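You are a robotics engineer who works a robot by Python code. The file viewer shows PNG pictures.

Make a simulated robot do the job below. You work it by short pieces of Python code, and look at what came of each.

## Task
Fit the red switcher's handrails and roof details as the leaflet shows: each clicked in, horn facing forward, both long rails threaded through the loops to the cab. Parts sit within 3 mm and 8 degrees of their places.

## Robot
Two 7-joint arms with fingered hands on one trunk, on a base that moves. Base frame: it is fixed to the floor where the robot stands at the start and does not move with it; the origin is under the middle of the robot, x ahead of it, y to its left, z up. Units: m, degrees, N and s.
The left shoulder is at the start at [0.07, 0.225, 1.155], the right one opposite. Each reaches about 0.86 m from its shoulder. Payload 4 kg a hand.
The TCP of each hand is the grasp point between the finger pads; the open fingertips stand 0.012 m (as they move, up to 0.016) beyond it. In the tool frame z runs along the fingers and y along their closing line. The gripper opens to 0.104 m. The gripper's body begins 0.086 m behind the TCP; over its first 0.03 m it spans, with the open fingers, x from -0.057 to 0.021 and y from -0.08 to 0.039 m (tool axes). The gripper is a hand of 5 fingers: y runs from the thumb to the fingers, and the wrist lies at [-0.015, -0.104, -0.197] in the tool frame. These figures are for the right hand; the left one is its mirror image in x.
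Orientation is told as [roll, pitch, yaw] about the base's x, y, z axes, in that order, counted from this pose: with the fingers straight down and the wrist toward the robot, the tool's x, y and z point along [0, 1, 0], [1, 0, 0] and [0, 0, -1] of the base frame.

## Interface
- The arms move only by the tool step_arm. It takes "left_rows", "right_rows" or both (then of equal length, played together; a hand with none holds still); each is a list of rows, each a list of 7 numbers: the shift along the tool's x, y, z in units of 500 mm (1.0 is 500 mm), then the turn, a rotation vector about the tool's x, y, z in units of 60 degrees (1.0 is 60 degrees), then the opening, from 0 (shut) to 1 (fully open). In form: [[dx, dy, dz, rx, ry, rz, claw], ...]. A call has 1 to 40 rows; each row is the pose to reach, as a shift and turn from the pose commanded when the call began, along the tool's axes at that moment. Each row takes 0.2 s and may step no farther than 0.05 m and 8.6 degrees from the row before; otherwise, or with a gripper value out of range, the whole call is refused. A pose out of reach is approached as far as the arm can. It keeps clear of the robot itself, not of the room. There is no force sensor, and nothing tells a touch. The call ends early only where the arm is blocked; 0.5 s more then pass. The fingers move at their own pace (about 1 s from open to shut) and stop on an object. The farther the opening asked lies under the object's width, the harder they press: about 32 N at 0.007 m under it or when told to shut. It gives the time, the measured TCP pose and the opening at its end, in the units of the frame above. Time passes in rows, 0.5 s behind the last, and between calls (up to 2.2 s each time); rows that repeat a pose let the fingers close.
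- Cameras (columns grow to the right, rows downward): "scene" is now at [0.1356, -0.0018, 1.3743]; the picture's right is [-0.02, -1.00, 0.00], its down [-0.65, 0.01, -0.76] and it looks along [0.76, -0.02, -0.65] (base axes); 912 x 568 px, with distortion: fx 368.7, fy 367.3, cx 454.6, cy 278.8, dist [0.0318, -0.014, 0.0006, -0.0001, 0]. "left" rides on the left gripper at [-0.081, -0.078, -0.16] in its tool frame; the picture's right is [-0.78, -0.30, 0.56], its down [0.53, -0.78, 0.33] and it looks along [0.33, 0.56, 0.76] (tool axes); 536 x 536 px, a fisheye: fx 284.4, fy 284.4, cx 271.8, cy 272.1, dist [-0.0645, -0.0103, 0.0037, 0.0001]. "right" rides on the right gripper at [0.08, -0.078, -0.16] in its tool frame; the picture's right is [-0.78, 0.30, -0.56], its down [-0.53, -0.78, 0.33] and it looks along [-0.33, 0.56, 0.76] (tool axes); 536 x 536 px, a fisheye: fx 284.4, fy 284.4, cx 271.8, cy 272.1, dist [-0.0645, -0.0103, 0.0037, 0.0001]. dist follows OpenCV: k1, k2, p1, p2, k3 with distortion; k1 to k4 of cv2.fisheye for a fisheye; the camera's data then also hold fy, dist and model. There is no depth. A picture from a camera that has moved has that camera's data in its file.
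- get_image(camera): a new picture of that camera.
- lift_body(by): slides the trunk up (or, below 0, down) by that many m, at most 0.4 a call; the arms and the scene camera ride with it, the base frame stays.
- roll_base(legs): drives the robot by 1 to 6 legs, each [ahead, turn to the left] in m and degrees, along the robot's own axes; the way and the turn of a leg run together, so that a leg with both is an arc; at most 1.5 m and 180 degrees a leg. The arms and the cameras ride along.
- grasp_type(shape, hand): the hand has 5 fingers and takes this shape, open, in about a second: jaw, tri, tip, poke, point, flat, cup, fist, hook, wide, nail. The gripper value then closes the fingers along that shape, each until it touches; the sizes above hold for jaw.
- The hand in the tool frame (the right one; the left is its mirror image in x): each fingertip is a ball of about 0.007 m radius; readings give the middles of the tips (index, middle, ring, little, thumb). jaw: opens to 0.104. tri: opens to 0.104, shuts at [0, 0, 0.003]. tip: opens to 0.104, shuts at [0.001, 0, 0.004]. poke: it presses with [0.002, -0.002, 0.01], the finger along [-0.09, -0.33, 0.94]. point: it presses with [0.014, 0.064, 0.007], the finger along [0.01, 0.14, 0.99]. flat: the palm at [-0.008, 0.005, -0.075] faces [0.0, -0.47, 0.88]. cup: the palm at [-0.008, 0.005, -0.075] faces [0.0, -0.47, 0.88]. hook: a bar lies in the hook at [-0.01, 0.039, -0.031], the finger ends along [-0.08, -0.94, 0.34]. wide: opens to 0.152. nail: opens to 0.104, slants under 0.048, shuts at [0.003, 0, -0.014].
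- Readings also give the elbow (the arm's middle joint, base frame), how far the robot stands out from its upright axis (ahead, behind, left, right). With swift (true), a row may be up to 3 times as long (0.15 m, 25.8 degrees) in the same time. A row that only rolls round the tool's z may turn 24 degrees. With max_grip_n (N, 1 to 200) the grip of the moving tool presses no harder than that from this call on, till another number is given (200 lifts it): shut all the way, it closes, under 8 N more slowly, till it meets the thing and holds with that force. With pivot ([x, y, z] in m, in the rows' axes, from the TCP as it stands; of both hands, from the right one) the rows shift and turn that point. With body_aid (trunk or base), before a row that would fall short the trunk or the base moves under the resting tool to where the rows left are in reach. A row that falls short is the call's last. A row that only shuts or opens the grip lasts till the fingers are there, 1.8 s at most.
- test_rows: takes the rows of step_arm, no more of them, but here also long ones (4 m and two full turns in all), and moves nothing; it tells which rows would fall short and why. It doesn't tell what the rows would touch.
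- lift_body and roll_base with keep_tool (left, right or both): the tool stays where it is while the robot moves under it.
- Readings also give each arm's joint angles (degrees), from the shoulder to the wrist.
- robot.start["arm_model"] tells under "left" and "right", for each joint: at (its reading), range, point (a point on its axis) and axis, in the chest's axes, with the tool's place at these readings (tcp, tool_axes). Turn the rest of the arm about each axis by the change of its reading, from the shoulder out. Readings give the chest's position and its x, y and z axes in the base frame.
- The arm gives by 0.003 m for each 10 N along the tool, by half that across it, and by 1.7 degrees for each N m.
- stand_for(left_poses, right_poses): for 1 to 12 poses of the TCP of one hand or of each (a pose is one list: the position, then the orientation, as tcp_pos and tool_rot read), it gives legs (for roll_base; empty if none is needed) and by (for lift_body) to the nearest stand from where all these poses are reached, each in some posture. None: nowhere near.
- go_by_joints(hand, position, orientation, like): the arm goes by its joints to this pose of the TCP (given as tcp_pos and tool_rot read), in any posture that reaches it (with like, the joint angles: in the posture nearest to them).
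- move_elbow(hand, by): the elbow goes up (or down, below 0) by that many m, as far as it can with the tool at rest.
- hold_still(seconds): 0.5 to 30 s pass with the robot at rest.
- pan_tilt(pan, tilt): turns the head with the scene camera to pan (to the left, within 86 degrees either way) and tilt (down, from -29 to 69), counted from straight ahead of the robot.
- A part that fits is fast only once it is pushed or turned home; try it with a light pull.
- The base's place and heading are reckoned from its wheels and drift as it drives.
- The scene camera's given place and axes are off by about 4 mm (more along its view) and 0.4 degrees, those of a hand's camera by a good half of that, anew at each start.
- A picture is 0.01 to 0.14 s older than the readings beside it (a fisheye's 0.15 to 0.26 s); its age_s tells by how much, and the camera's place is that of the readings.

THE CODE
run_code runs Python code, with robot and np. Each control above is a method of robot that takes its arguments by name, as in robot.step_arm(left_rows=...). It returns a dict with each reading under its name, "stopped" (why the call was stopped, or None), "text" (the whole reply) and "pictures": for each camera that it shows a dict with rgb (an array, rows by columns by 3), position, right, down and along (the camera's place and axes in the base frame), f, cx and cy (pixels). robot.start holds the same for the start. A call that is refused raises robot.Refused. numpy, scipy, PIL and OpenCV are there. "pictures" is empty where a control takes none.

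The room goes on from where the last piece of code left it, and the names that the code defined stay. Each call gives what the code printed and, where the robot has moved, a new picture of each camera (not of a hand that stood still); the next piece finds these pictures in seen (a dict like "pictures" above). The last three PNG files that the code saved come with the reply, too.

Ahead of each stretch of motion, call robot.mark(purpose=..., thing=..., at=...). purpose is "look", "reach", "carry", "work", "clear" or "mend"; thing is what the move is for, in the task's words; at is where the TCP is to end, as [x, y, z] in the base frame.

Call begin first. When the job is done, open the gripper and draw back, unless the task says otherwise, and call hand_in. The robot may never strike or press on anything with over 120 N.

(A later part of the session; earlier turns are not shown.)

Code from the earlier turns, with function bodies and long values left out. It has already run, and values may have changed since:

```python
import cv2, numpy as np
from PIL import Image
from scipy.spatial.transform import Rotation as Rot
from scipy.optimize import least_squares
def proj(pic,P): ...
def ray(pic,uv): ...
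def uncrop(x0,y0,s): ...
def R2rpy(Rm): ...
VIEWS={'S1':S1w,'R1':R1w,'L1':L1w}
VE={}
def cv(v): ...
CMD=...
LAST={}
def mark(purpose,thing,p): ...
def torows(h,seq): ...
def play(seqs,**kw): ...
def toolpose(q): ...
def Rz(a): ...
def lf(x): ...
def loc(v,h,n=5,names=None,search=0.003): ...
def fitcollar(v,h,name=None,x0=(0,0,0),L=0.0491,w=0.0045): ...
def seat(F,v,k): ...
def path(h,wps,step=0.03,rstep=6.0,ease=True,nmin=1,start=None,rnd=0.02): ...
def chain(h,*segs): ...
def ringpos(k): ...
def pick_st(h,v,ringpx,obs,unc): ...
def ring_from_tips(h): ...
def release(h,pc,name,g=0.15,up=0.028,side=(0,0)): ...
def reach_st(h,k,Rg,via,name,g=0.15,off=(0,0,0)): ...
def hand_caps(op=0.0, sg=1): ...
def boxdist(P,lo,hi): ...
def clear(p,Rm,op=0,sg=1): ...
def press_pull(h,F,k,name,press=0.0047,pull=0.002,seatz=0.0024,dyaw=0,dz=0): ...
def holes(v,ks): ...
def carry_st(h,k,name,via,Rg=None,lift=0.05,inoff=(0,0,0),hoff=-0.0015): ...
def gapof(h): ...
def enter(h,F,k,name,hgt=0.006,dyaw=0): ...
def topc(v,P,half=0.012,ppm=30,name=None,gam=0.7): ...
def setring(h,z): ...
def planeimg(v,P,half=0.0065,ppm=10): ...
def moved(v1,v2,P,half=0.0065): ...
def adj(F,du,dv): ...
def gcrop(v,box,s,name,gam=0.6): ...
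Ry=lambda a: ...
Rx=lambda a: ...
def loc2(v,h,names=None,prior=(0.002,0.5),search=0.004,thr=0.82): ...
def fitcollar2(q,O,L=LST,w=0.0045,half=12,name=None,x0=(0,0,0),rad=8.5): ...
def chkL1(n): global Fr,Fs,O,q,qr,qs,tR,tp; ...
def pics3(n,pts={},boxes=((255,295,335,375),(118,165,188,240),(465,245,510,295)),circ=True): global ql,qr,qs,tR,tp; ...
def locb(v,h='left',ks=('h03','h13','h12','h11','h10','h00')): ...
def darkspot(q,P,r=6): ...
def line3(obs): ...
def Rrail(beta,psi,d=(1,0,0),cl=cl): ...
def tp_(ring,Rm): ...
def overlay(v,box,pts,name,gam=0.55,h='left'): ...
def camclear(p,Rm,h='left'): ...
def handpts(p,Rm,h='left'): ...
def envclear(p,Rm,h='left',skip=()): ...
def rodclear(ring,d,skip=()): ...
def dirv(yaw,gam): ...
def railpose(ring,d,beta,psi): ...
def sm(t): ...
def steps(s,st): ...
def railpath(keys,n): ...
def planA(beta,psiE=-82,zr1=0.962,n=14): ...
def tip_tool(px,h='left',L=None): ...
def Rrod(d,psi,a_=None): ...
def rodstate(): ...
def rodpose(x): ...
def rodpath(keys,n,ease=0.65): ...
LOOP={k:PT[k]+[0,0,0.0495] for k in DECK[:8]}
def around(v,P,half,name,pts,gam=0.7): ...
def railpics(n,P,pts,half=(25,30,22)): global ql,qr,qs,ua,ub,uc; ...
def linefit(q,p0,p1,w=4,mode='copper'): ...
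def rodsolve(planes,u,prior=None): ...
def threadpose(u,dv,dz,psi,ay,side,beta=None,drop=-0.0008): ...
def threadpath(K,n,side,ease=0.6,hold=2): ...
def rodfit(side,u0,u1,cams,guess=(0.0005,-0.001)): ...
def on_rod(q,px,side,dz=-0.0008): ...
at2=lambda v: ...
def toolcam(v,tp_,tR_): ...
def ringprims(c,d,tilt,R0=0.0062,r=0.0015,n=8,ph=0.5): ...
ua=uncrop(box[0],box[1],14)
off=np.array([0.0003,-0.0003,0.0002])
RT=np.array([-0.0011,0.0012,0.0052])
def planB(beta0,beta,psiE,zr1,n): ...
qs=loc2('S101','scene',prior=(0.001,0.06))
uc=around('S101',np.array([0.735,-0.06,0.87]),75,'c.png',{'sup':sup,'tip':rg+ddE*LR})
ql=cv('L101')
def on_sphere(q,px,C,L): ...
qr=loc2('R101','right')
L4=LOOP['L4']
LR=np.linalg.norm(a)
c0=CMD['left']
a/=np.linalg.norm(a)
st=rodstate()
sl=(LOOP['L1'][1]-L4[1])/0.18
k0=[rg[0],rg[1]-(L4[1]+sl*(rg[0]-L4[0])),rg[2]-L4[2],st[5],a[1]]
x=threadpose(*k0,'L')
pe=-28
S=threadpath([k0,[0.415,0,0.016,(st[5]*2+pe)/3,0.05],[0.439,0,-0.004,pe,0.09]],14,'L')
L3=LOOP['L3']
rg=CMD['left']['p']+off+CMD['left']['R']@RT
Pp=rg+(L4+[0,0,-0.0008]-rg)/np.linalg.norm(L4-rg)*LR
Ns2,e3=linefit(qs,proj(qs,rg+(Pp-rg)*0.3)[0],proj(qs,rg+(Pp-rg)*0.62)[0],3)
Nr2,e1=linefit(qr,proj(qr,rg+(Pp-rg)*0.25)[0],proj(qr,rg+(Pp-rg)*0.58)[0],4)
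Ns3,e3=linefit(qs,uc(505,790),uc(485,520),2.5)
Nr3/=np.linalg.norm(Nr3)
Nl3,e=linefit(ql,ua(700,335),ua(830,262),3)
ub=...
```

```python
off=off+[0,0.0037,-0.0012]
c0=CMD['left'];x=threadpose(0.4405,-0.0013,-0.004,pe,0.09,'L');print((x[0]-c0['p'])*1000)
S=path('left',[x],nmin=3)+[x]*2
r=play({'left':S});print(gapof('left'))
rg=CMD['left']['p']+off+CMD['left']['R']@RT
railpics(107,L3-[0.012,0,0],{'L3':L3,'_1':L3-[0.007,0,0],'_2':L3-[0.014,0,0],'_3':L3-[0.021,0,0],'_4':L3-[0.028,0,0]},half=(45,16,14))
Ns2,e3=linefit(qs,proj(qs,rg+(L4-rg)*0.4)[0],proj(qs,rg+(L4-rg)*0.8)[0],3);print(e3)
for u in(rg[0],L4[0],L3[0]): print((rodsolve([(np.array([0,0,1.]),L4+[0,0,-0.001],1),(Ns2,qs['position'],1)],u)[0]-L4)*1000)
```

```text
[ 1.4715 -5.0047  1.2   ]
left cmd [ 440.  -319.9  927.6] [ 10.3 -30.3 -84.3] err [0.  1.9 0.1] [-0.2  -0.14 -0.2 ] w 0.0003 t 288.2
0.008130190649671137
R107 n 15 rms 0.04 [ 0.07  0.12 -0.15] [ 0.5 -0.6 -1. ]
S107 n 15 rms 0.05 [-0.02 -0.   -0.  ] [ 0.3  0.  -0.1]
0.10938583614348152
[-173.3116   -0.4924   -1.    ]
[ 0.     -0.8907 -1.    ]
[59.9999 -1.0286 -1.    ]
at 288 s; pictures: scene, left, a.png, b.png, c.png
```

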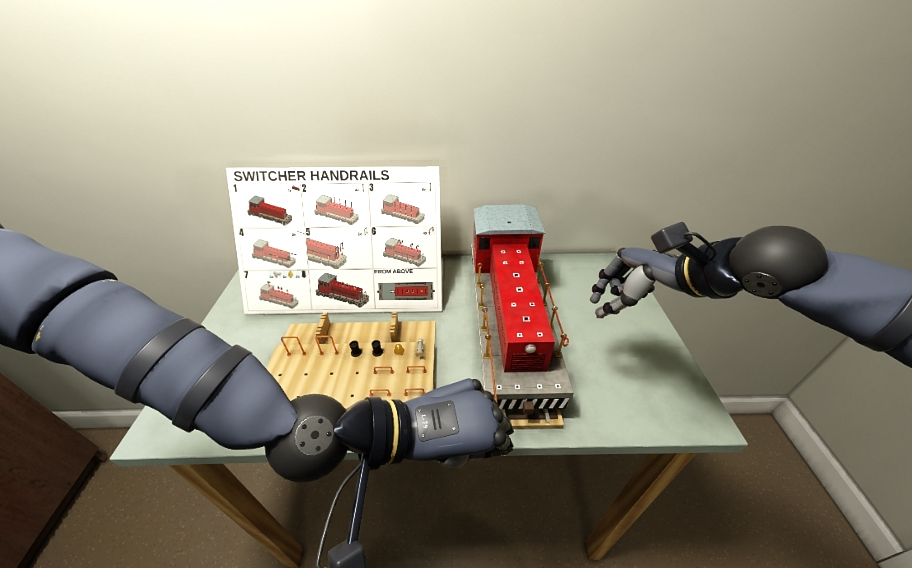

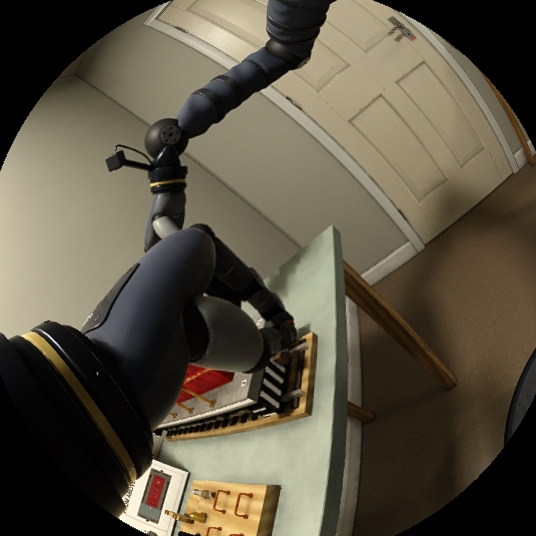

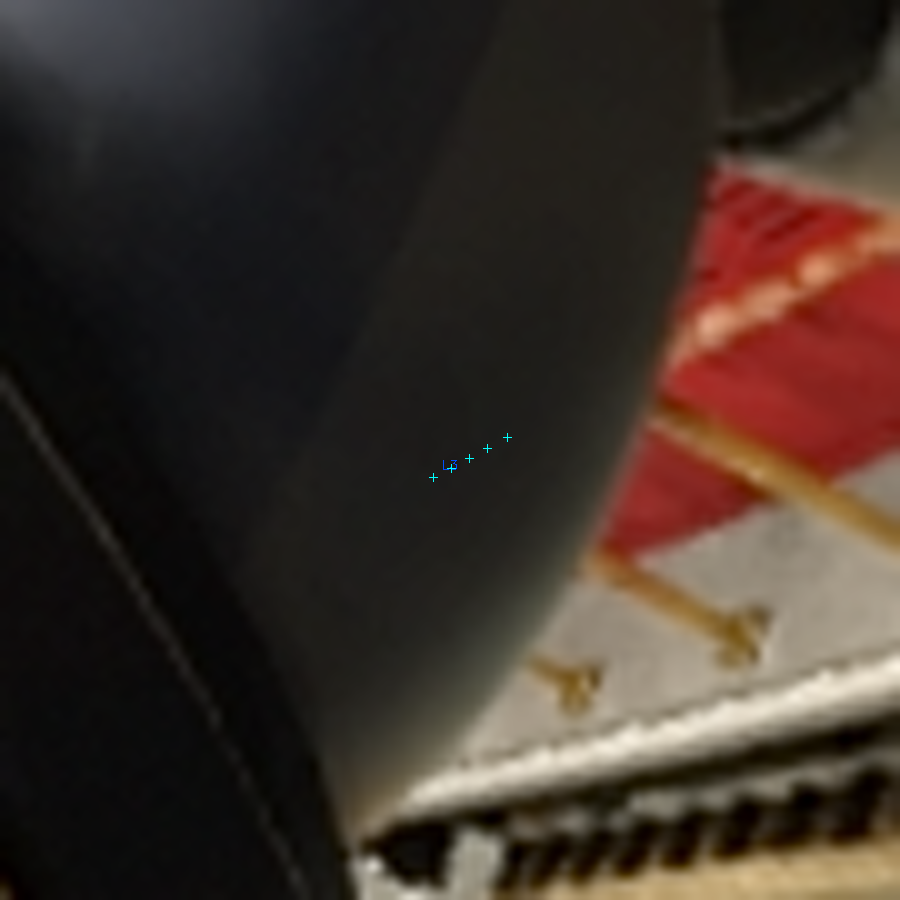

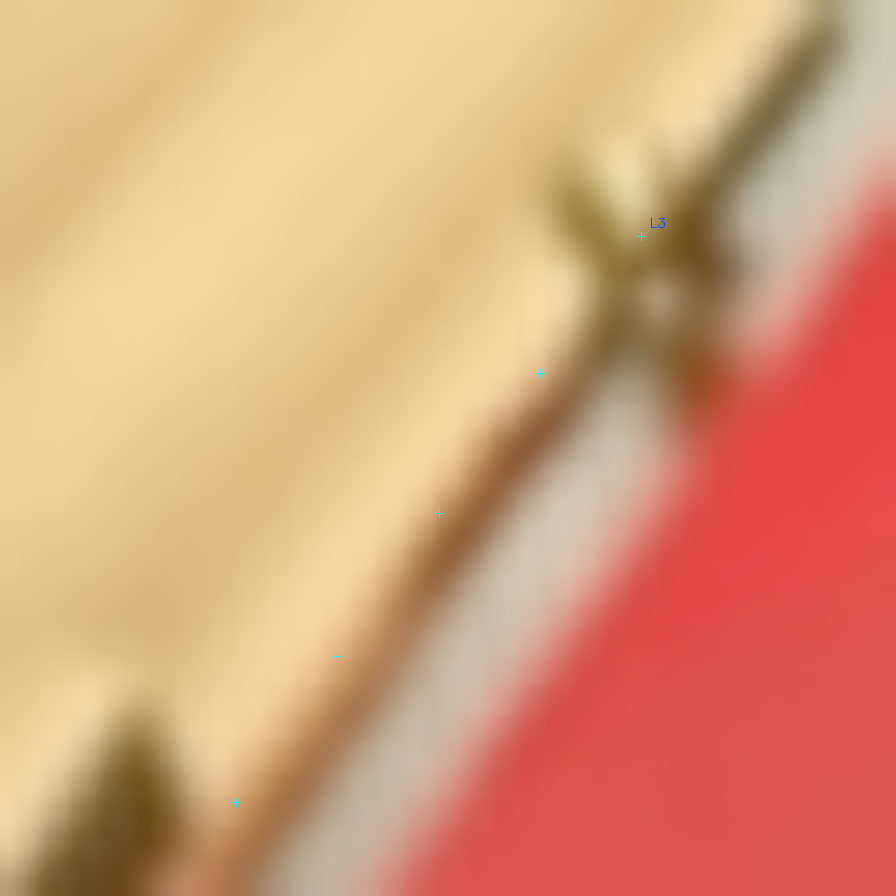

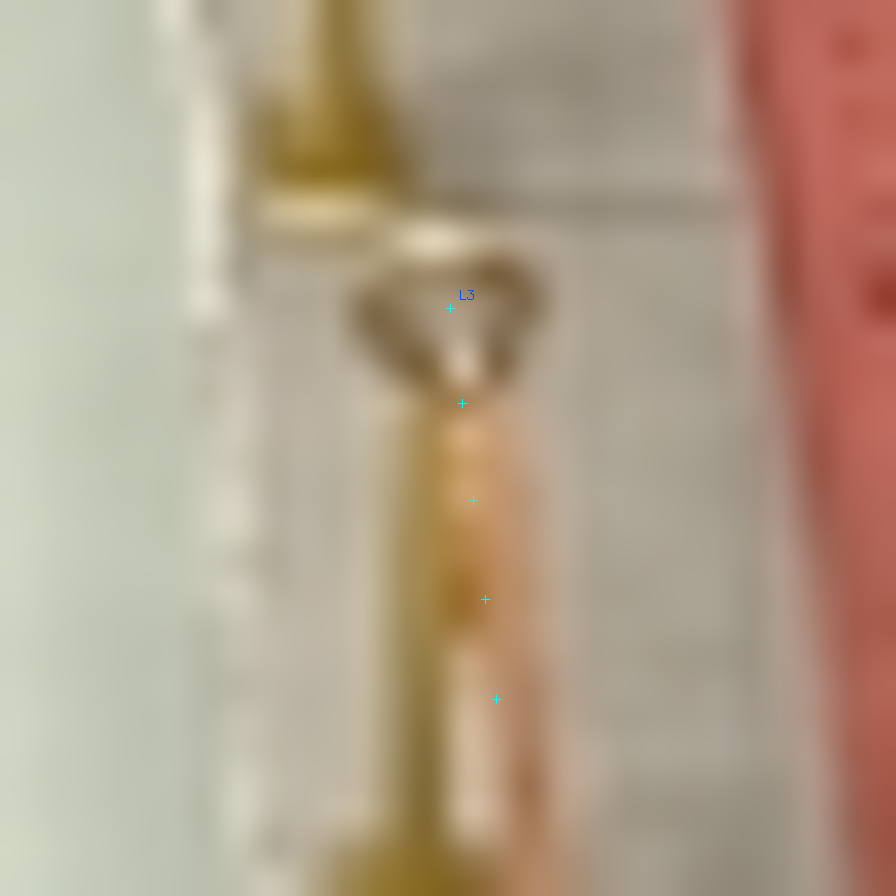

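```python
us=[0.442,0.4445,0.448,0.453,0.463,0.478,0.492,0.501,0.505,0.509,0.515,0.526,0.541,0.554,0.562,0.566,0.570,0.576,0.583,0.588]
dvs=np.interp(us,[0.4405,0.4445,0.457,0.50,0.56,0.59],[-0.0013,-0.003,-0.003,-0.002,-0.0016,-0.0012]);dzs=np.interp(us,[0.4405,0.457,0.50,0.56,0.59],[-0.004,-0.0036,-0.0025,-0.0014,-0.001])
S=[threadpose(u,dv_,dz_,pe,0.09,'L') for u,dv_,dz_ in zip(us,dvs,dzs)];S+=[S[-1]]
print(steps(S,(CMD['left']['p'],CMD['left']['R'])))
mark('work','second long rail',S[-1][0])
r=play({'left':S});print(gapof('left'))
qs=loc2('S108','scene',prior=(0.001,0.06));qr=loc2('R108','right');ql=loc2('L108','left')
rg=CMD['left']['p']+off+CMD['left']['R']@RT;Pp=rg+[LR,0,0];pts={k:LOOP[k] for k in('L1','L2','L3','L4')};pts['tip']=Pp;pts['ring']=rg
ua=around('L108',LOOP['L3'],110,'a.png',pts);uc=around('S108',LOOP['L2'],40,'c.png',pts);ub=around('R108',LOOP['L3'],90,'b.png',pts)
```

```text
[(2, np.float64(0.2)), (3, np.float64(0.4)), (4, np.float64(0.0)), (5, np.float64(0.0)), (10, np.float64(0.0)), (15, np.float64(0.1)), (14, np.float64(0.1)), (9, np.float64(0.0)), (4, np.float64(0.0)), (4, np.float64(0.0)), (6, np.float64(0.0)), (11, np.float64(0.1)), (15, np.float64(0.2)), (13, np.float64(0.2)), (8, np.float64(1.7)), (4, np.float64(0.0)), (4, np.float64(0.0)), (6, np.float64(0.0)), (7, np.float64(0.0)), (5, np.float64(0.0)), (0, np.float64(0.0))]
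left cmd [ 587.6 -320.1  930.6] [  9.  -30.2 -84.1] err [-0.4  0.9  0.3] [-0.02  0.04  0.22] w 0.0003 t 292.9
0.008130190649671137
S108 n 11 rms 0.07 [-0.01  0.01  0.  ] [ 0.5  0.1 -0.3]
R108 n 15 rms 0.04 [ 0.07  0.09 -0.12] [ 0.5 -0.7 -1.2]
L108 n 4 rms 0.04 [0.03 0.04 0.29] [1.2 0.7 0.3]
at 293 s; pictures: scene, left, a.png, c.png, b.png
```

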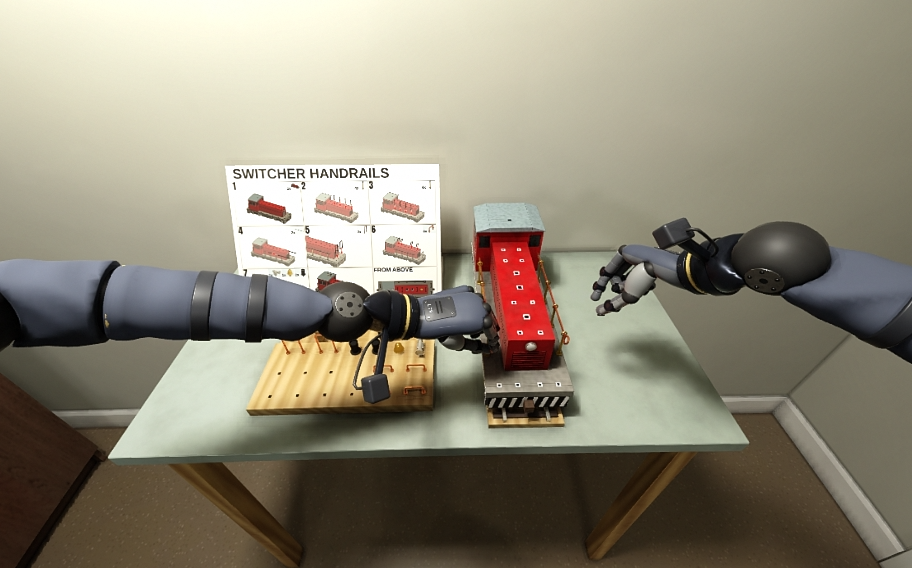

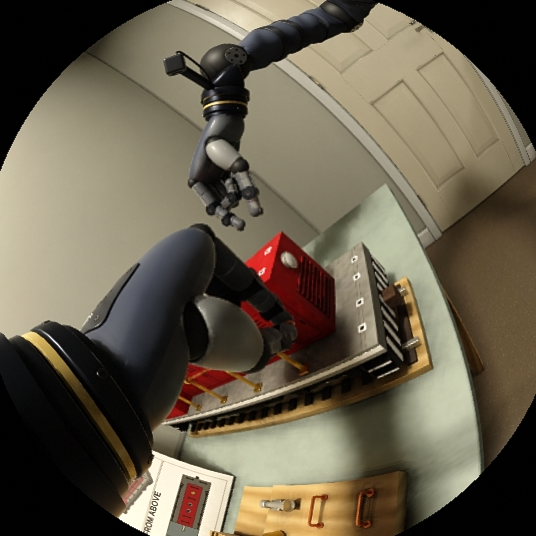

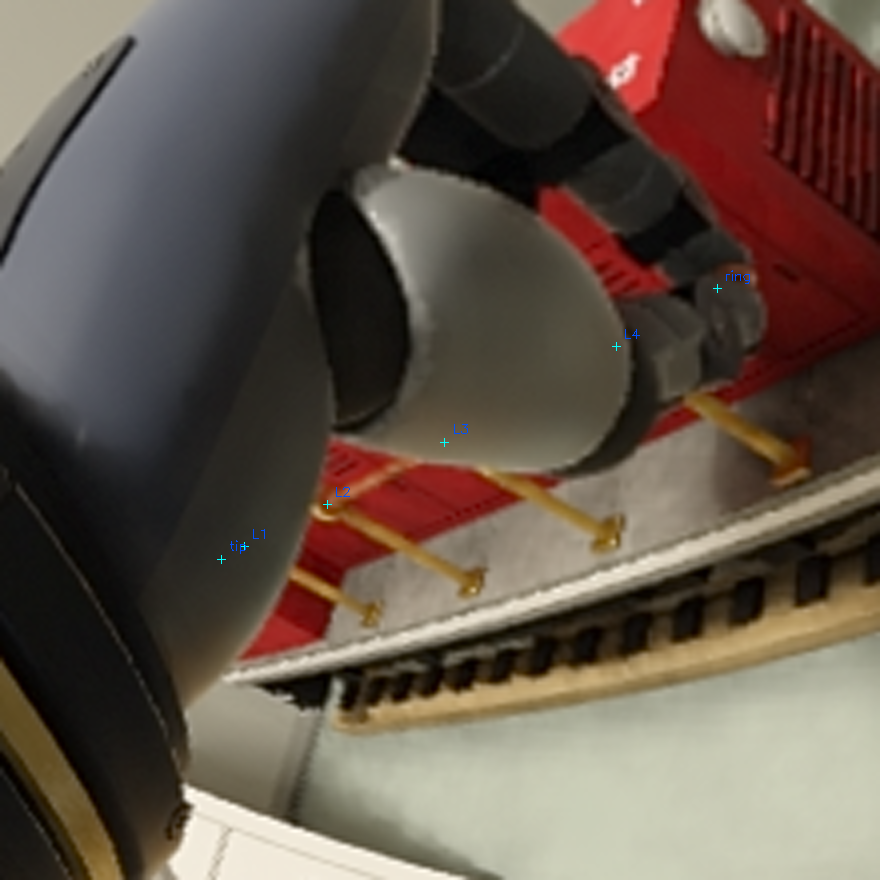

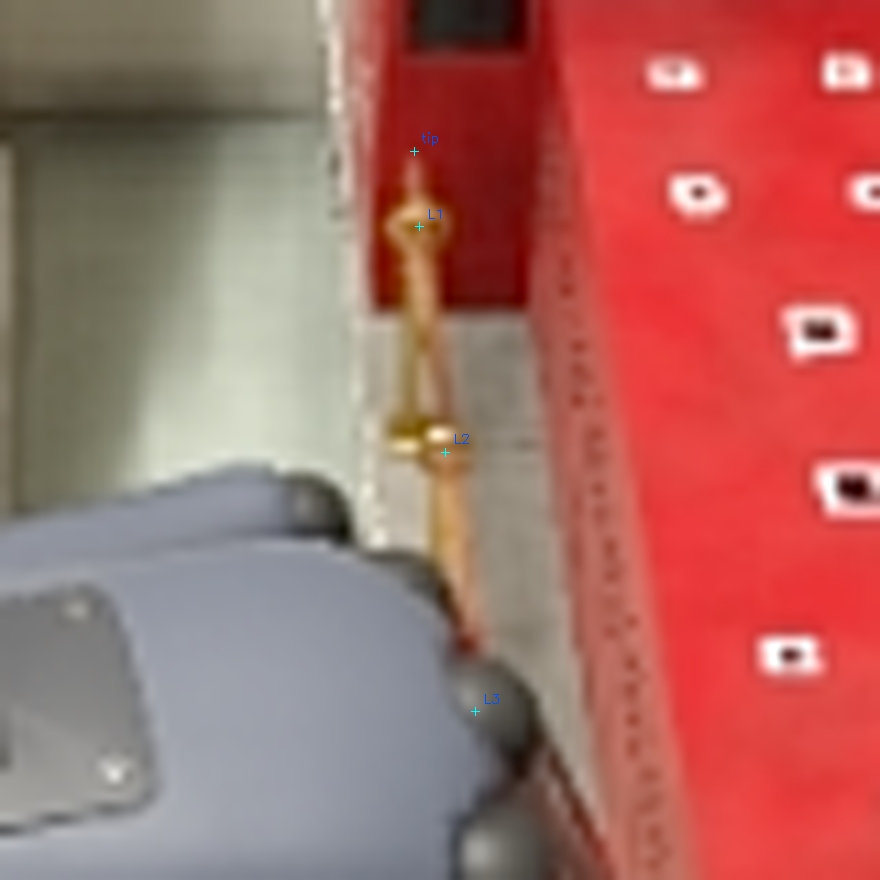

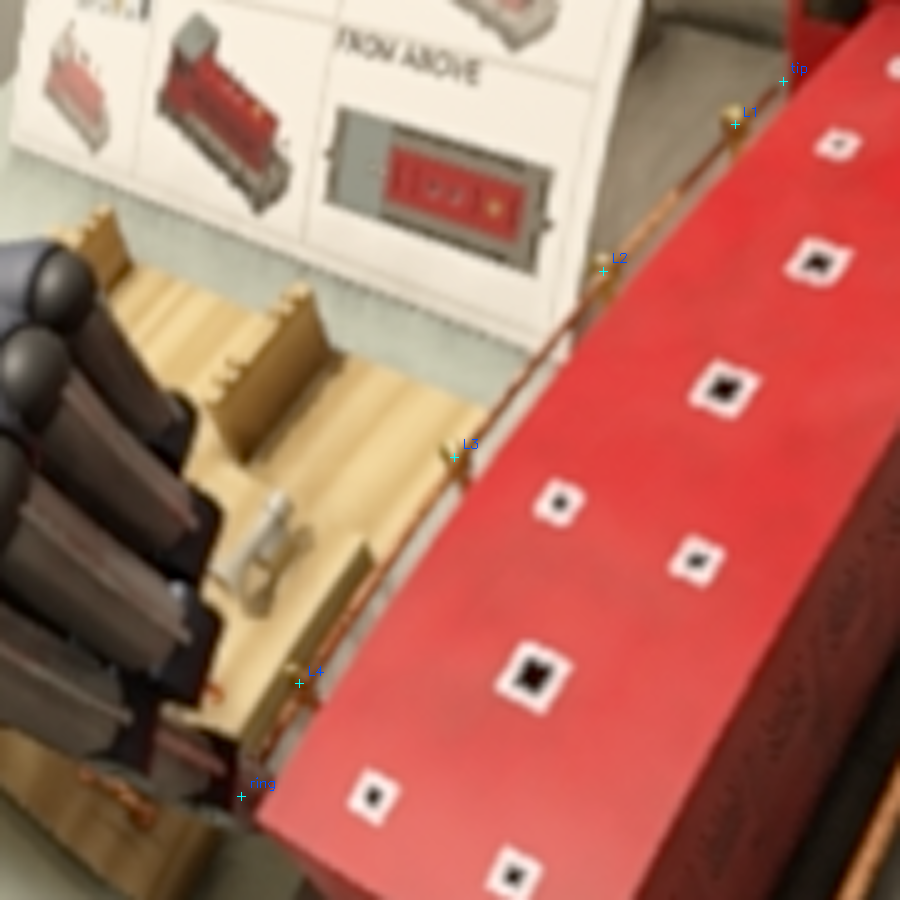

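```python
tp,tR=toolpose(ql);print((tp-CMD['left']['p'])*1000,(tp+tR@RT)*1000,on_rod(qs,uc(414,155),'L')*1000,on_rod(qr,ub(785,85),'L')*1000)
tp0=tp-CMD['left']['p']
S=[threadpose(u,-0.001,-0.001,pe,0.09,'L') for u in(0.593,0.5975,0.6005,0.6025,0.604,0.604,0.604)]
mark('work','second long rail',S[-1][0])
r=play({'left':S});print(gapof('left'))
qs=loc2('S109','scene',prior=(0.001,0.06));qr=loc2('R109','right');ql=loc2('L109','left')
tp,tR=toolpose(ql);print((tp-CMD['left']['p'])*1000,(tp+tR@RT)*1000)
cabp=np.array([0.8297,LOOP['L1'][1]-0.0005,LOOP['L1'][2]-0.001]);pts={'cab':cabp,'L1':LOOP['L1']}
uc=around('S109',cabp,16,'c.png',pts);ub=around('R109',cabp,22,'b.png',pts);ua=around('L109',L4,40,'a.png',{'L4':L4})
```

```text
[-0.0081  3.6571 -0.5571] [ 587.6988 -320.1914  926.0677] [ 815.3943 -319.7208  925.8648] [ 816.7252 -319.7236  925.8648]
left cmd [ 603.6 -320.   930.7] [  9.  -30.2 -84.1] err [-1.4  1.3  0.2] [0.18 0.06 0.22] w 0.0003 t 294.4
0.009514725429564427
S109 n 11 rms 0.06 [-0.01  0.01  0.  ] [ 0.4  0.1 -0.2]
R109 n 15 rms 0.05 [ 0.05  0.1  -0.15] [ 0.5 -0.7 -1. ]
L109 n 4 rms 0.05 [-0.06  0.09  0.19] [ 0.6  1.2 -0.2]
[-1.621   3.1069 -0.9002] [ 602.0846 -320.5512  925.7533]
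at 294 s; pictures: scene, left, c.png, b.png, a.png
```

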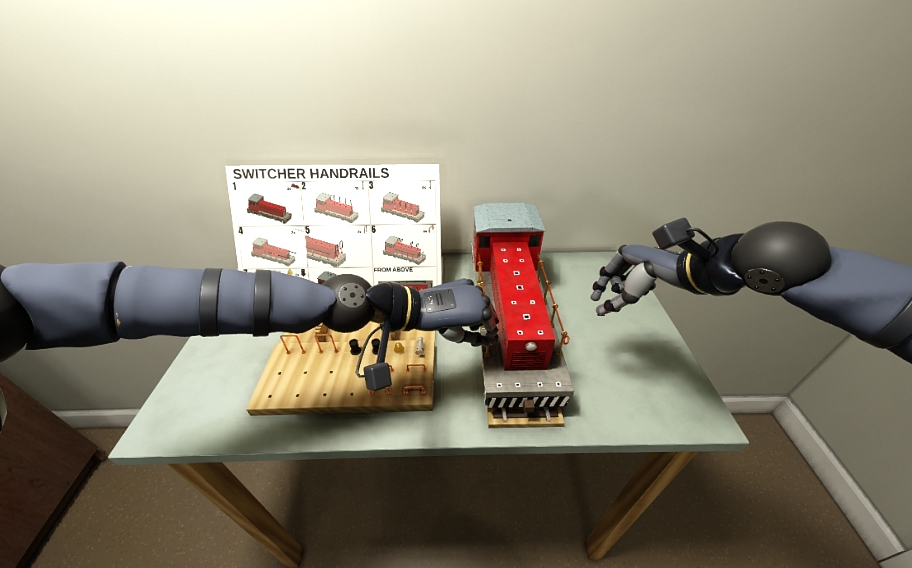

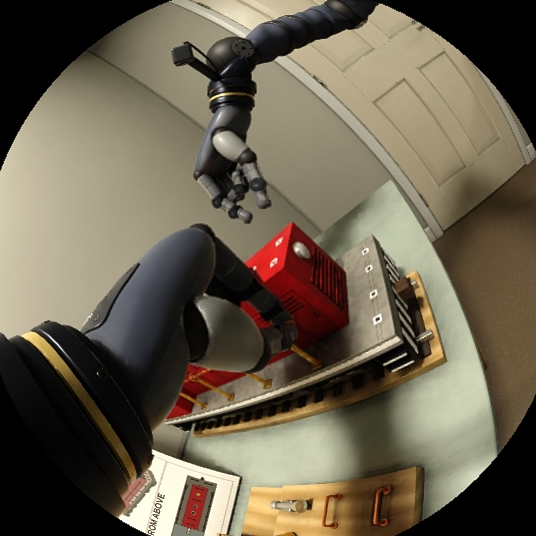

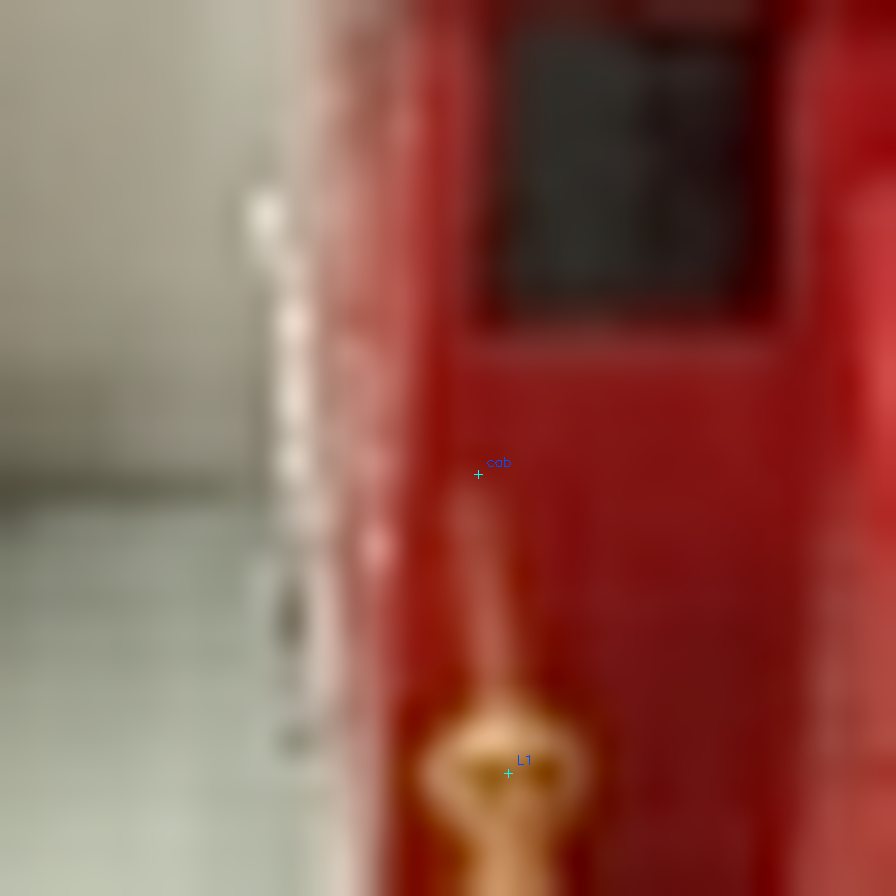

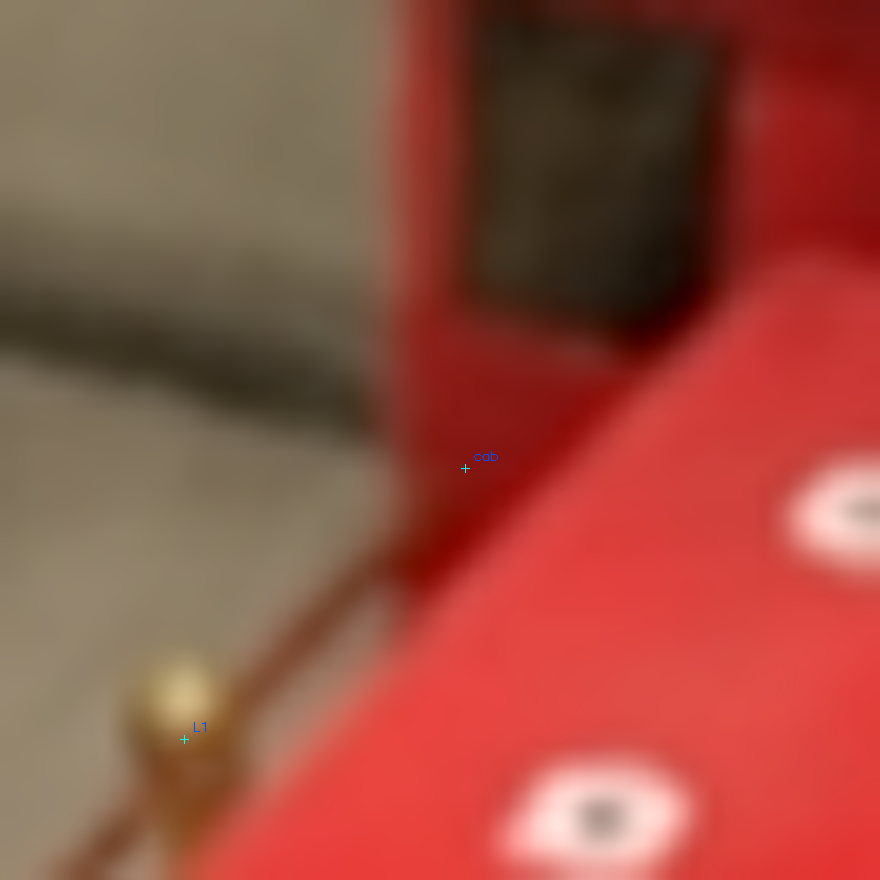

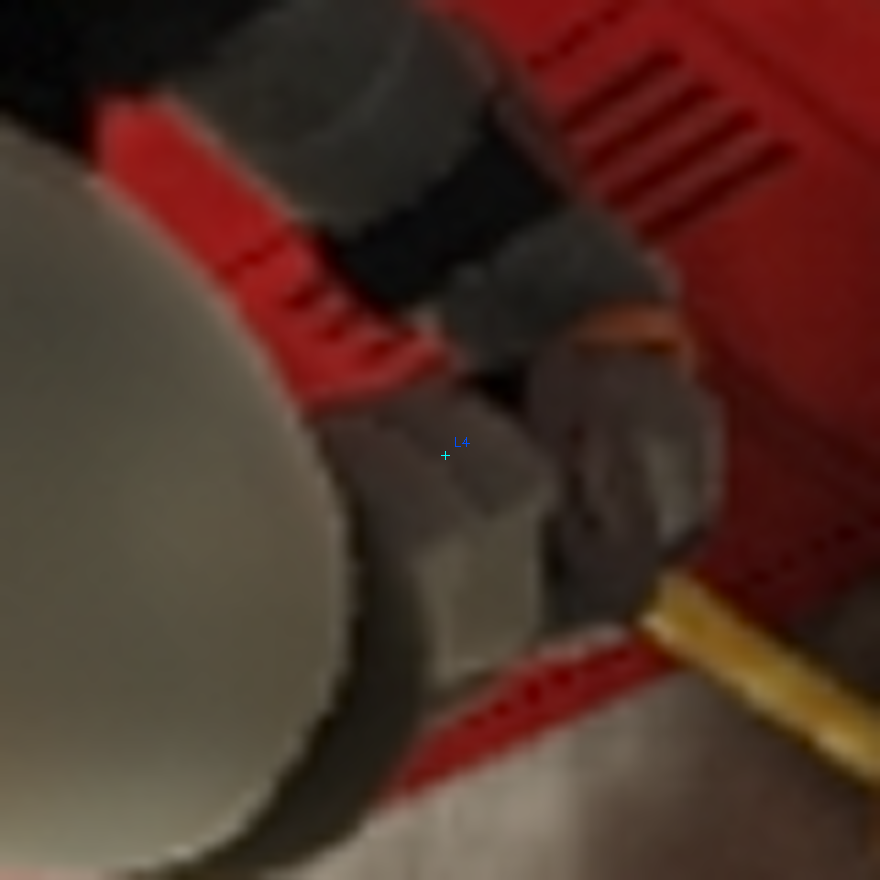

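```python
H2c=np.array([0.674,-0.0335,0.842]);cand=[]
for v in VIEWS:
    if v in VE:
        q=cv(v);uv=proj(q,H2c)[0];Hh,Ww=q['f32'].shape[:2];dist=np.linalg.norm(q['position']-H2c)
        if 20<uv[0]<Ww-20 and 20<uv[1]<Hh-20 and (q['along']@(H2c-q['position']))>0.3*dist and v[0]!='S': cand.append((round(dist*1000),v,np.round((q['position']-H2c)*1000)))
cand.sort(key=lambda x:x[0]);print([(c[0],c[1]) for c in cand[:40]])
ims=[]
for dist,v,_ in cand[:30]:
    q=cv(v);c=proj(q,H2c+[0,0.015,0])[0].astype(int);hf=int(284*0.055/(dist/1000));x0=max(0,c[0]-hf);y0=max(0,c[1]-hf)
    im=(255*(q['f32'][y0:y0+2*hf,x0:x0+2*hf]/255)**0.7).astype(np.uint8);im=cv2.resize(im,(200,200),interpolation=cv2.INTER_CUBIC);cv2.putText(im,v,(3,15),0,0.55,(0,0,255),2);ims.append(im)
while len(ims)%6: ims.append(ims[0]*0)
Image.fromarray(np.vstack([np.hstack(ims[i:i+6]) for i in range(0,len(ims),6)])).save('a.png')
```

```text
[(173, 'L94'), (181, 'L95'), (186, 'L93'), (235, 'L49'), (240, 'R25'), (249, 'R30'), (250, 'L54'), (257, 'L80'), (258, 'R4'), (258, 'R6'), (259, 'L36'), (261, 'L43'), (263, 'R9'), (263, 'R10'), (266, 'R19'), (267, 'L74'), (267, 'L75'), (267, 'L76'), (274, 'L73'), (276, 'L79'), (279, 'L35'), (282, 'R3'), (282, 'R11'), (299, 'L83'), (300, 'L82'), (301, 'L77'), (309, 'L97'), (310, 'L72'), (317, 'L81'), (320, 'L98'), (321, 'L99'), (331, 'L84'), (383, 'L67'), (383, 'L67b'), (384, 'L70'), (384, 'L71'), (386, 'L63'), (387, 'L66'), (388, 'L65'), (401, 'L64')]
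at 294 s; pictures: a.png
```

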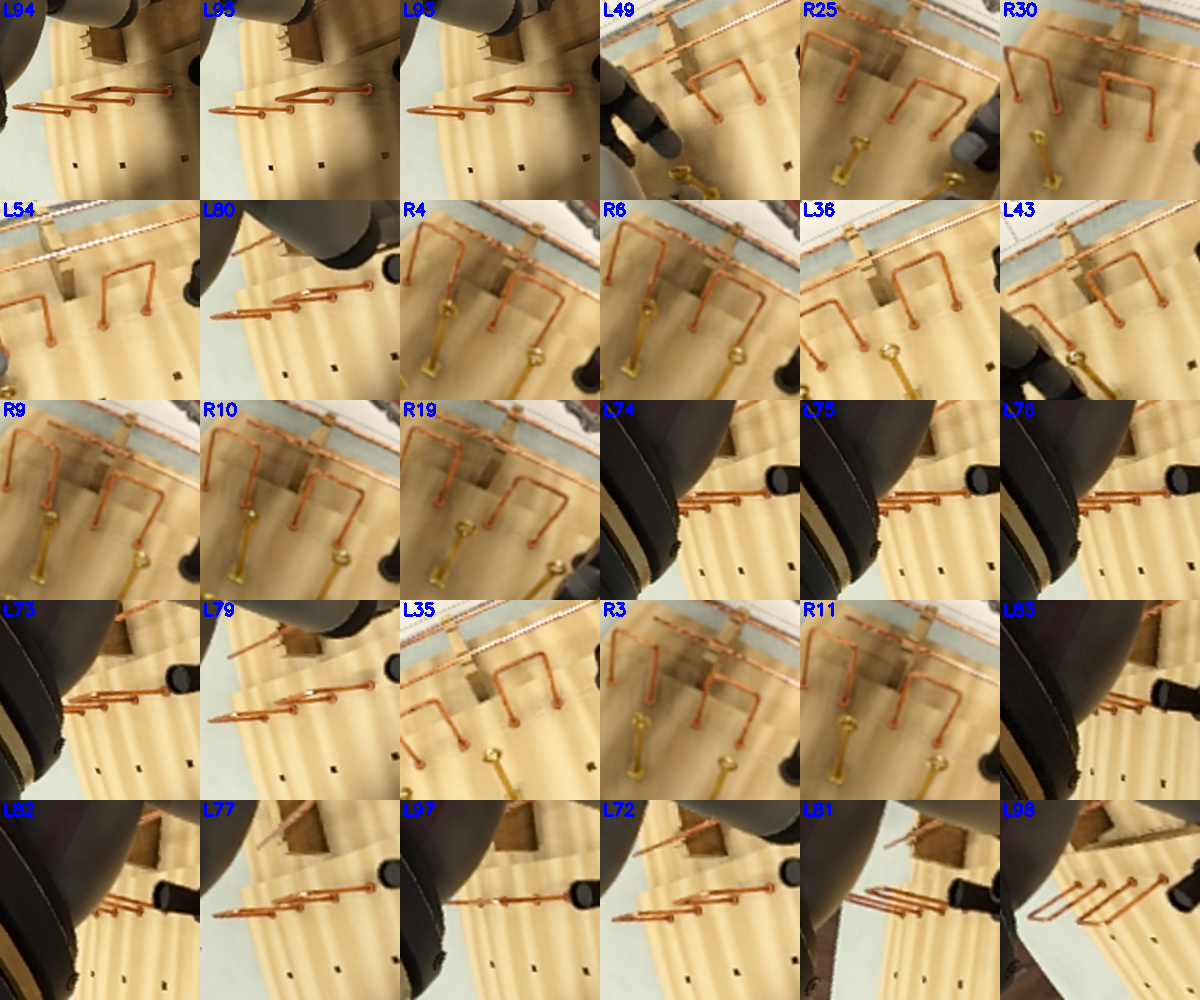

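```python
def segdist(C,D,A,B):
    # distance from rays (C, D[n]) to segment AB, and depth
    e=B-A;L=np.linalg.norm(e);w=A-C
    if L<1e-9: t=D@w;return np.linalg.norm(w-t[:,None]*D,axis=1),t
    e=e/L;b=D@e;s=np.clip(((D@w)*b-w@e)/np.maximum(1-b*b,1e-9),0,L);Q=w+s[:,None]*e;t=(Q*D).sum(1);return np.linalg.norm(Q-t[:,None]*D,axis=1),t
from scipy.special import erf
def cover(C,D,segs,f,blur=0.75):
    m=np.zeros(len(D))
    for A,B,r in segs:
        d_,t=segdist(C,D,A,B);k=f/t/(blur*1.414);m=np.maximum(m,0.5*(erf((r-d_)*k)+erf((r+d_)*k)))
    return m
def roi(q,segs,pad=3.5,mask=None):
    P=np.array([s[i] for s in segs for i in(0,1)]);uv=proj(q,P);H_,W_=q['f32'].shape[:2]
    x0,y0=np.maximum(np.floor(uv.min(0)-pad-12),0).astype(int);x1,y1=np.minimum(np.ceil(uv.max(0)+pad+12),[W_-1,H_-1]).astype(int)
    X,Y=np.meshgrid(np.arange(x0,x1+1),np.arange(y0,y1+1));px=np.c_[X.ravel(),Y.ravel()];D=ray(q,px);dm=np.full(len(px),1e9)
    for A,B,r in segs:
        d_,t=segdist(q['position'],D,A,B);dm=np.minimum(dm,(d_-r)/t*q['f'])
    k=dm<pad
    if mask is not None: k&=mask(q,px,D)
    return px[k],D[k]
def feat_cu(I): return np.log((I[...,0]+8)/(0.6*I[...,1]+0.4*I[...,2]+8))
def wirefit(model,x0,qs_,sig,feat=feat_cu,pad=3.5,it=2,mask=None,blur=0.8,quiet=False):
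    x=np.array(x0,float);sig=np.array(sig,float)
    for _ in range(it):
        R_=[]
        for q in qs_:
            px,D=roi(q,model(x),pad,mask)
            if len(px)<15: continue
            y=feat(q['f32'][px[:,1],px[:,0]].astype(float));c=(px-px.mean(0))/20;R_.append((q,D,(y-y.mean(0))/y.std(0),np.c_[np.ones(len(px)),c]))
        def res(z,info=False):
            sg=model(np.array(x0)+z*sig);o=[];cc=[]
            for q,D,y,Bs in R_:
                A=np.c_[cover(q['position'],D,sg,q['f'],blur),Bs];e=y-A@np.linalg.lstsq(A,y,rcond=None)[0];o.append(e.ravel());cc.append(round(float(1-e.var()),2))
            return cc if info else np.r_[np.concatenate(o),z]
        z=least_squares(res,(x-x0)/sig,loss='soft_l1',diff_step=None,x_scale=1.0,max_nfev=40).x;x=np.array(x0)+z*sig
    if not quiet: print('fit',np.round(x,2),res(z,True))
    return x
def hoop_local(h,span=28,c=3.0,r=1.25,pin=0,col=0):
    s=span/2;P=np.array([[0,s,1.5],[0,s,h-c],[0,s-c,h],[0,-s+c,h],[0,-s,h-c],[0,-s,1.5]]);S=[(P[i],P[i+1],r) for i in range(5)]
    if pin: S+=[(np.array([0,y,0.]),np.array([0,y,-pin]),1.5) for y in(s,-s)]
    return S
def place(S,o,Rm): return [(o+Rm@A/1000,o+Rm@B/1000,r/1000) for A,B,r in S]
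def hoopB(x): return place(hoop_local(x[2],c=x[4],r=x[5],span=x[6]),np.array([x[0],x[1],817.2])/1000,Ry(x[3]))
print(Ry(10))
vs=['L49','R25','R30','L54','L36','L43','L35','L93','L80','L79','L98','L81','L97']
xH2=wirefit(hoopB,[674,-33.5,48,0,3,1.25,28],[cv(v) for v in vs],[2,2,3,3,1,0.3,1],it=3)
xH1=wirefit(hoopB,[674,26,48,0,3,1.25,28],[cv(v) for v in ['R25','R30','L36','L35','R9','R4','L93','L80','L79','L98']],[2,2,3,3,1,0.3,1],it=3)
def drawsegs(v,segs,half,name=None,gam=0.7,size=450,P=None):
    q=cv(v) if isinstance(v,str) else v;P=np.mean([s[0] for s in segs]+[s[1] for s in segs],0) if P is None else P;c=proj(q,P)[0].astype(int);H_,W_=q['f32'].shape[:2]
    x0=int(np.clip(c[0]-half,0,W_-2*half));y0=int(np.clip(c[1]-half,0,H_-2*half));s=size/(2*half)
    im=cv2.resize((255*(q['f32'][y0:y0+2*half,x0:x0+2*half]/255)**gam).astype(np.uint8),(size,size),interpolation=cv2.INTER_CUBIC)
    for A,B,r in segs:
        uv=(proj(q,np.linspace(A,B,5))-[x0,y0]+.5)*s-.5;cv2.polylines(im,[np.round(uv*16).astype(np.int32)],False,(0,255,255),1,cv2.LINE_AA,4)
    if isinstance(v,str): cv2.putText(im,v,(3,15),0,0.55,(0,0,255),2)
    if name: Image.fromarray(im).save(name)
    return im,uncrop(x0,y0,s)
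def grid(ims,name,n=2):
    ims=list(ims)
    while len(ims)%n: ims.append(ims[0]*0)
    Image.fromarray(np.vstack([np.hstack(ims[i:i+n]) for i in range(0,len(ims),n)])).save(name)
grid([drawsegs(v,hoopB(xH2),hf)[0] for v,hf in(('L49',35),('R30',35),('L93',50),('L98',30))],'a.png')
```

```text
[[ 0.9848  0.      0.1736]
 [ 0.      1.      0.    ]
 [-0.1736  0.      0.9848]]
fit [674.17 -33.71  48.38  -0.12   2.62   1.1   28.09] [0.57, 0.63, 0.58, 0.76, 0.81, 0.68, 0.8, 0.8, 0.52, 0.54, 0.7, 0.56, 0.61]
fit [674.17  26.35  49.27  -0.02   2.97   1.11  28.04] [0.74, 0.81, 0.78, 0.79, 0.8, 0.76, 0.79, 0.77, 0.76, 0.77]
at 294 s; pictures: a.png
```

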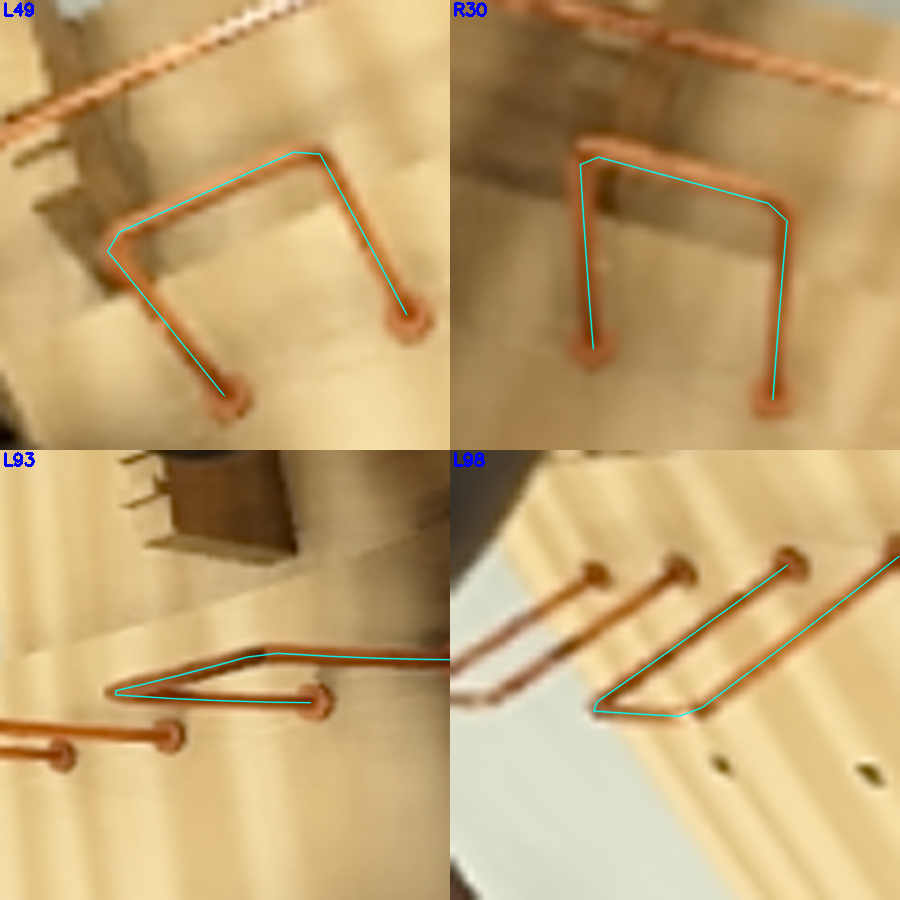

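```python
cl=np.array([-0.12,0.993,0.02]);cl/=np.linalg.norm(cl)
WT=np.array([-0.0008,0.0005,0.0056]);offB=np.array([-0.001,-0.0008,0.0])
Rh=Rrail(90,-27,(0,1,0),cl);print(R2rpy(Rh))
barH2=np.array([0.6742,-0.0337,0.8668]);pg=barH2-Rh@WT-offB
c0=CMD['left'];x=threadpose(0.6024,-0.001,-0.001,pe,0.09,'L');p1,R1=x[0],x[1]
S=[(p1,R1,0),(p1,R1,0.12),(p1,R1,0.12)]
S+=path('left',[(p1-0.022*R1[:,2]+[-0.004,0,0],R1,0.12),(np.array([0.615,-0.235,0.985]),Rz(30)@R1,0.15),(pg-0.045*Rh[:,2]+[0,-0.02,0],Rz(-8)@Rh,0.15),(pg-0.02*Rh[:,2],Rh,0.15),(pg,Rh,0.15)],step=0.035,rstep=7,start=S[-1])
S+=[S[-1]]*2;print(len(S),steps(S,(c0['p'],c0['R'])))
print([min(envclear(s[0],s[1]).items(),key=lambda k:k[1]) for s in S])
for nm,vv in(('R',-0.3783-0.031),('L',-0.3783+0.031)):
    pt=np.array([0.5557,vv,0.8772+0.0496])-Rh@WT;print(nm,envclear(pt,Rh),clear(pt,Rh,7,-1))
print(robot.test_rows(left_rows=torows('left',S))['text'][:100])
```

```text
[ -3.534  -27.9411   7.8019]
24 [(2, np.float64(0.0)), (0, np.float64(0.0)), (0, np.float64(0.0)), (10, np.float64(0.0)), (14, np.float64(0.5)), (11, np.float64(3.9)), (13, np.float64(4.7)), (15, np.float64(5.3)), (17, np.float64(5.9)), (18, np.float64(6.3)), (21, np.float64(6.5)), (28, np.float64(6.7)), (28, np.float64(6.8)), (28, np.float64(6.7)), (27, np.float64(6.6)), (26, np.float64(6.3)), (24, np.float64(5.9)), (22, np.float64(5.3)), (18, np.float64(4.7)), (16, np.float64(3.9)), (13, np.float64(1.1)), (10, np.float64(0.0)), (0, np.float64(0.0)), (0, np.float64(0.0))]
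[('stL', 1), ('stL', 1), ('stL', 1), ('stL', 5), ('stL', 14), ('stL', 19), ('stL', 27), ('stL', 40), ('stL', 55), ('stL', 72), ('stL', 89), ('stL', 108), ('parts', 101), ('parts', 90), ('parts', 81), ('parts', 71), ('hoops', 54), ('hoops', 40), ('hoops', 27), ('hoops', 15), ('hoops', 2), ('hoops', -5), ('hoops', -5), ('hoops', -5)]
R {'cab': 260, 'roof': 256, 'roof2': 256, 'hood': 11, 'table': 119, 'deck': 40, 'stL': 88, 'stR': 46, 'board': 199, 'parts': 200, 'hoops': 368} {'cab': 254.7, 'roof': 251.7, 'roof2': 251.7, 'hood': 5.7}
L {'cab': 260, 'roof': 256, 'roof2': 256, 'hood': 11, 'table': 119, 'deck': 40, 'stL': 46, 'stR': 90, 'board': 149, 'parts': 146, 'hoops': 313} {'cab': 254.7, 'roof': 251.7, 'roof2': 251.7, 'hood': 5.7}
every row is in reach
left fingertips at the last pose, as now bent (base frame): [[0.67, 0.103, 0.8
at 294 s; pictures: scene
```

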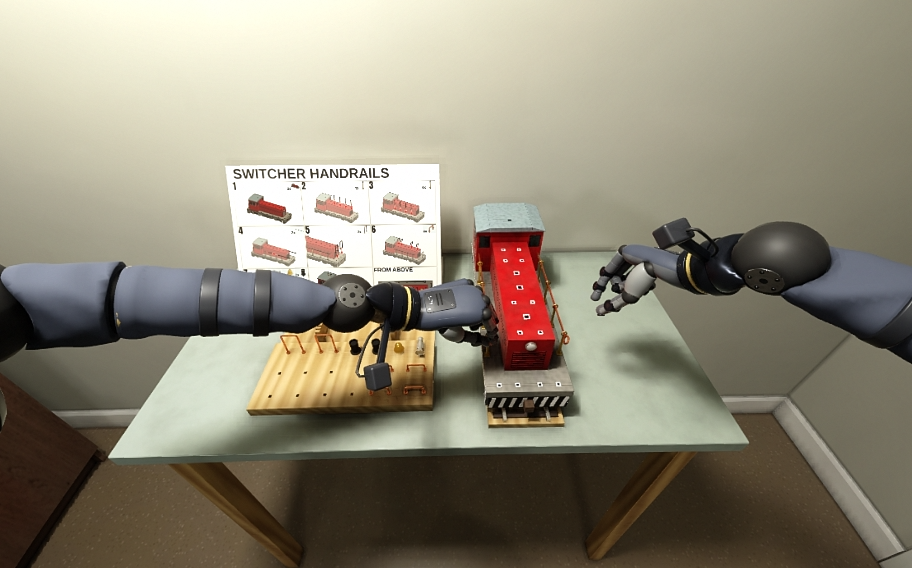

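```python
mark('clear','second long rail',S[5][0]);r=play({'left':S[:6]})
mark('reach','first end rail',pg);r=play({'left':S[6:]},max_grip_n=4)
ql=locb('L110');tp,tR=toolpose(ql);print('tool',tp*1000,R2rpy(tR),(tp-CMD['left']['p'])*1000)
qs=loc2('S110','scene',prior=(0.001,0.06));qr=loc2('R110','right')
print('bar in tool',tR.T@(barH2-tp)*1000,np.round(np.array(LAST['left_fingertips'])[[0,4]]*1000,1))
xh=np.array([674.2,-33.7,49.6,0,2.8,1.15,28]);drawsegs('L110',hoopB(xh),50,'a.png',size=900)
pts={k:LOOP[k] for k in('L1','L4','R1','R4')};pts.update(cabL=cabp,rL=np.array([0.602,-0.3197,0.9257]),rR=np.array([0.602,LOOP['R4'][1],0.9257]))
uc=around('S110',np.array([0.70,-0.378,0.93]),56,'c.png',pts)
```

```text
left cmd [ 596.6 -298.6  954.6] [  9.  -30.2 -79.8] err [-1.1  1.8  0.4] [0.07 0.05 0.24] w 0.0182 t 296.9
left cmd [672.  -32.2 871.5] [ -3.5 -27.9   7.8] err [-1.4  1.5  0.5] [-0.18  0.22  0.22] w 0.0182 t 300.5
h03 [-0.05 -0.19] h13 [0.24 0.4 ] h12 [ 0.62 -0.01] h11 [1.   0.18] h10 [ 1.14 -0.06] h00 [ 1.38 -0.14] 
L110 [g1a:0.30] [g1b:0.33] [g2a:0.30] [g2b:0.39]
L110 n 6 rms 0.08 [-0.07 -0.03  0.02] [-0.4 -0.4  1.6]
tool [670.0315 -32.5297 871.3198] [ -3.6456 -27.8091   8.0859] [-2.0038 -0.3504 -0.1402]
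S110 n 13 rms 0.08 [-0.01 -0.01  0.  ] [ 0.3 -0.   0. ]
R110 n 15 rms 0.06 [ 0.03  0.11 -0.15] [ 0.6 -0.3 -1. ]
bar in tool [-1.3698  1.3962  5.9455] [[ -0.1  15.5   4.6]
 [  0.6 -15.7   3.6]]
at 301 s; pictures: scene, left, a.png, c.png
```

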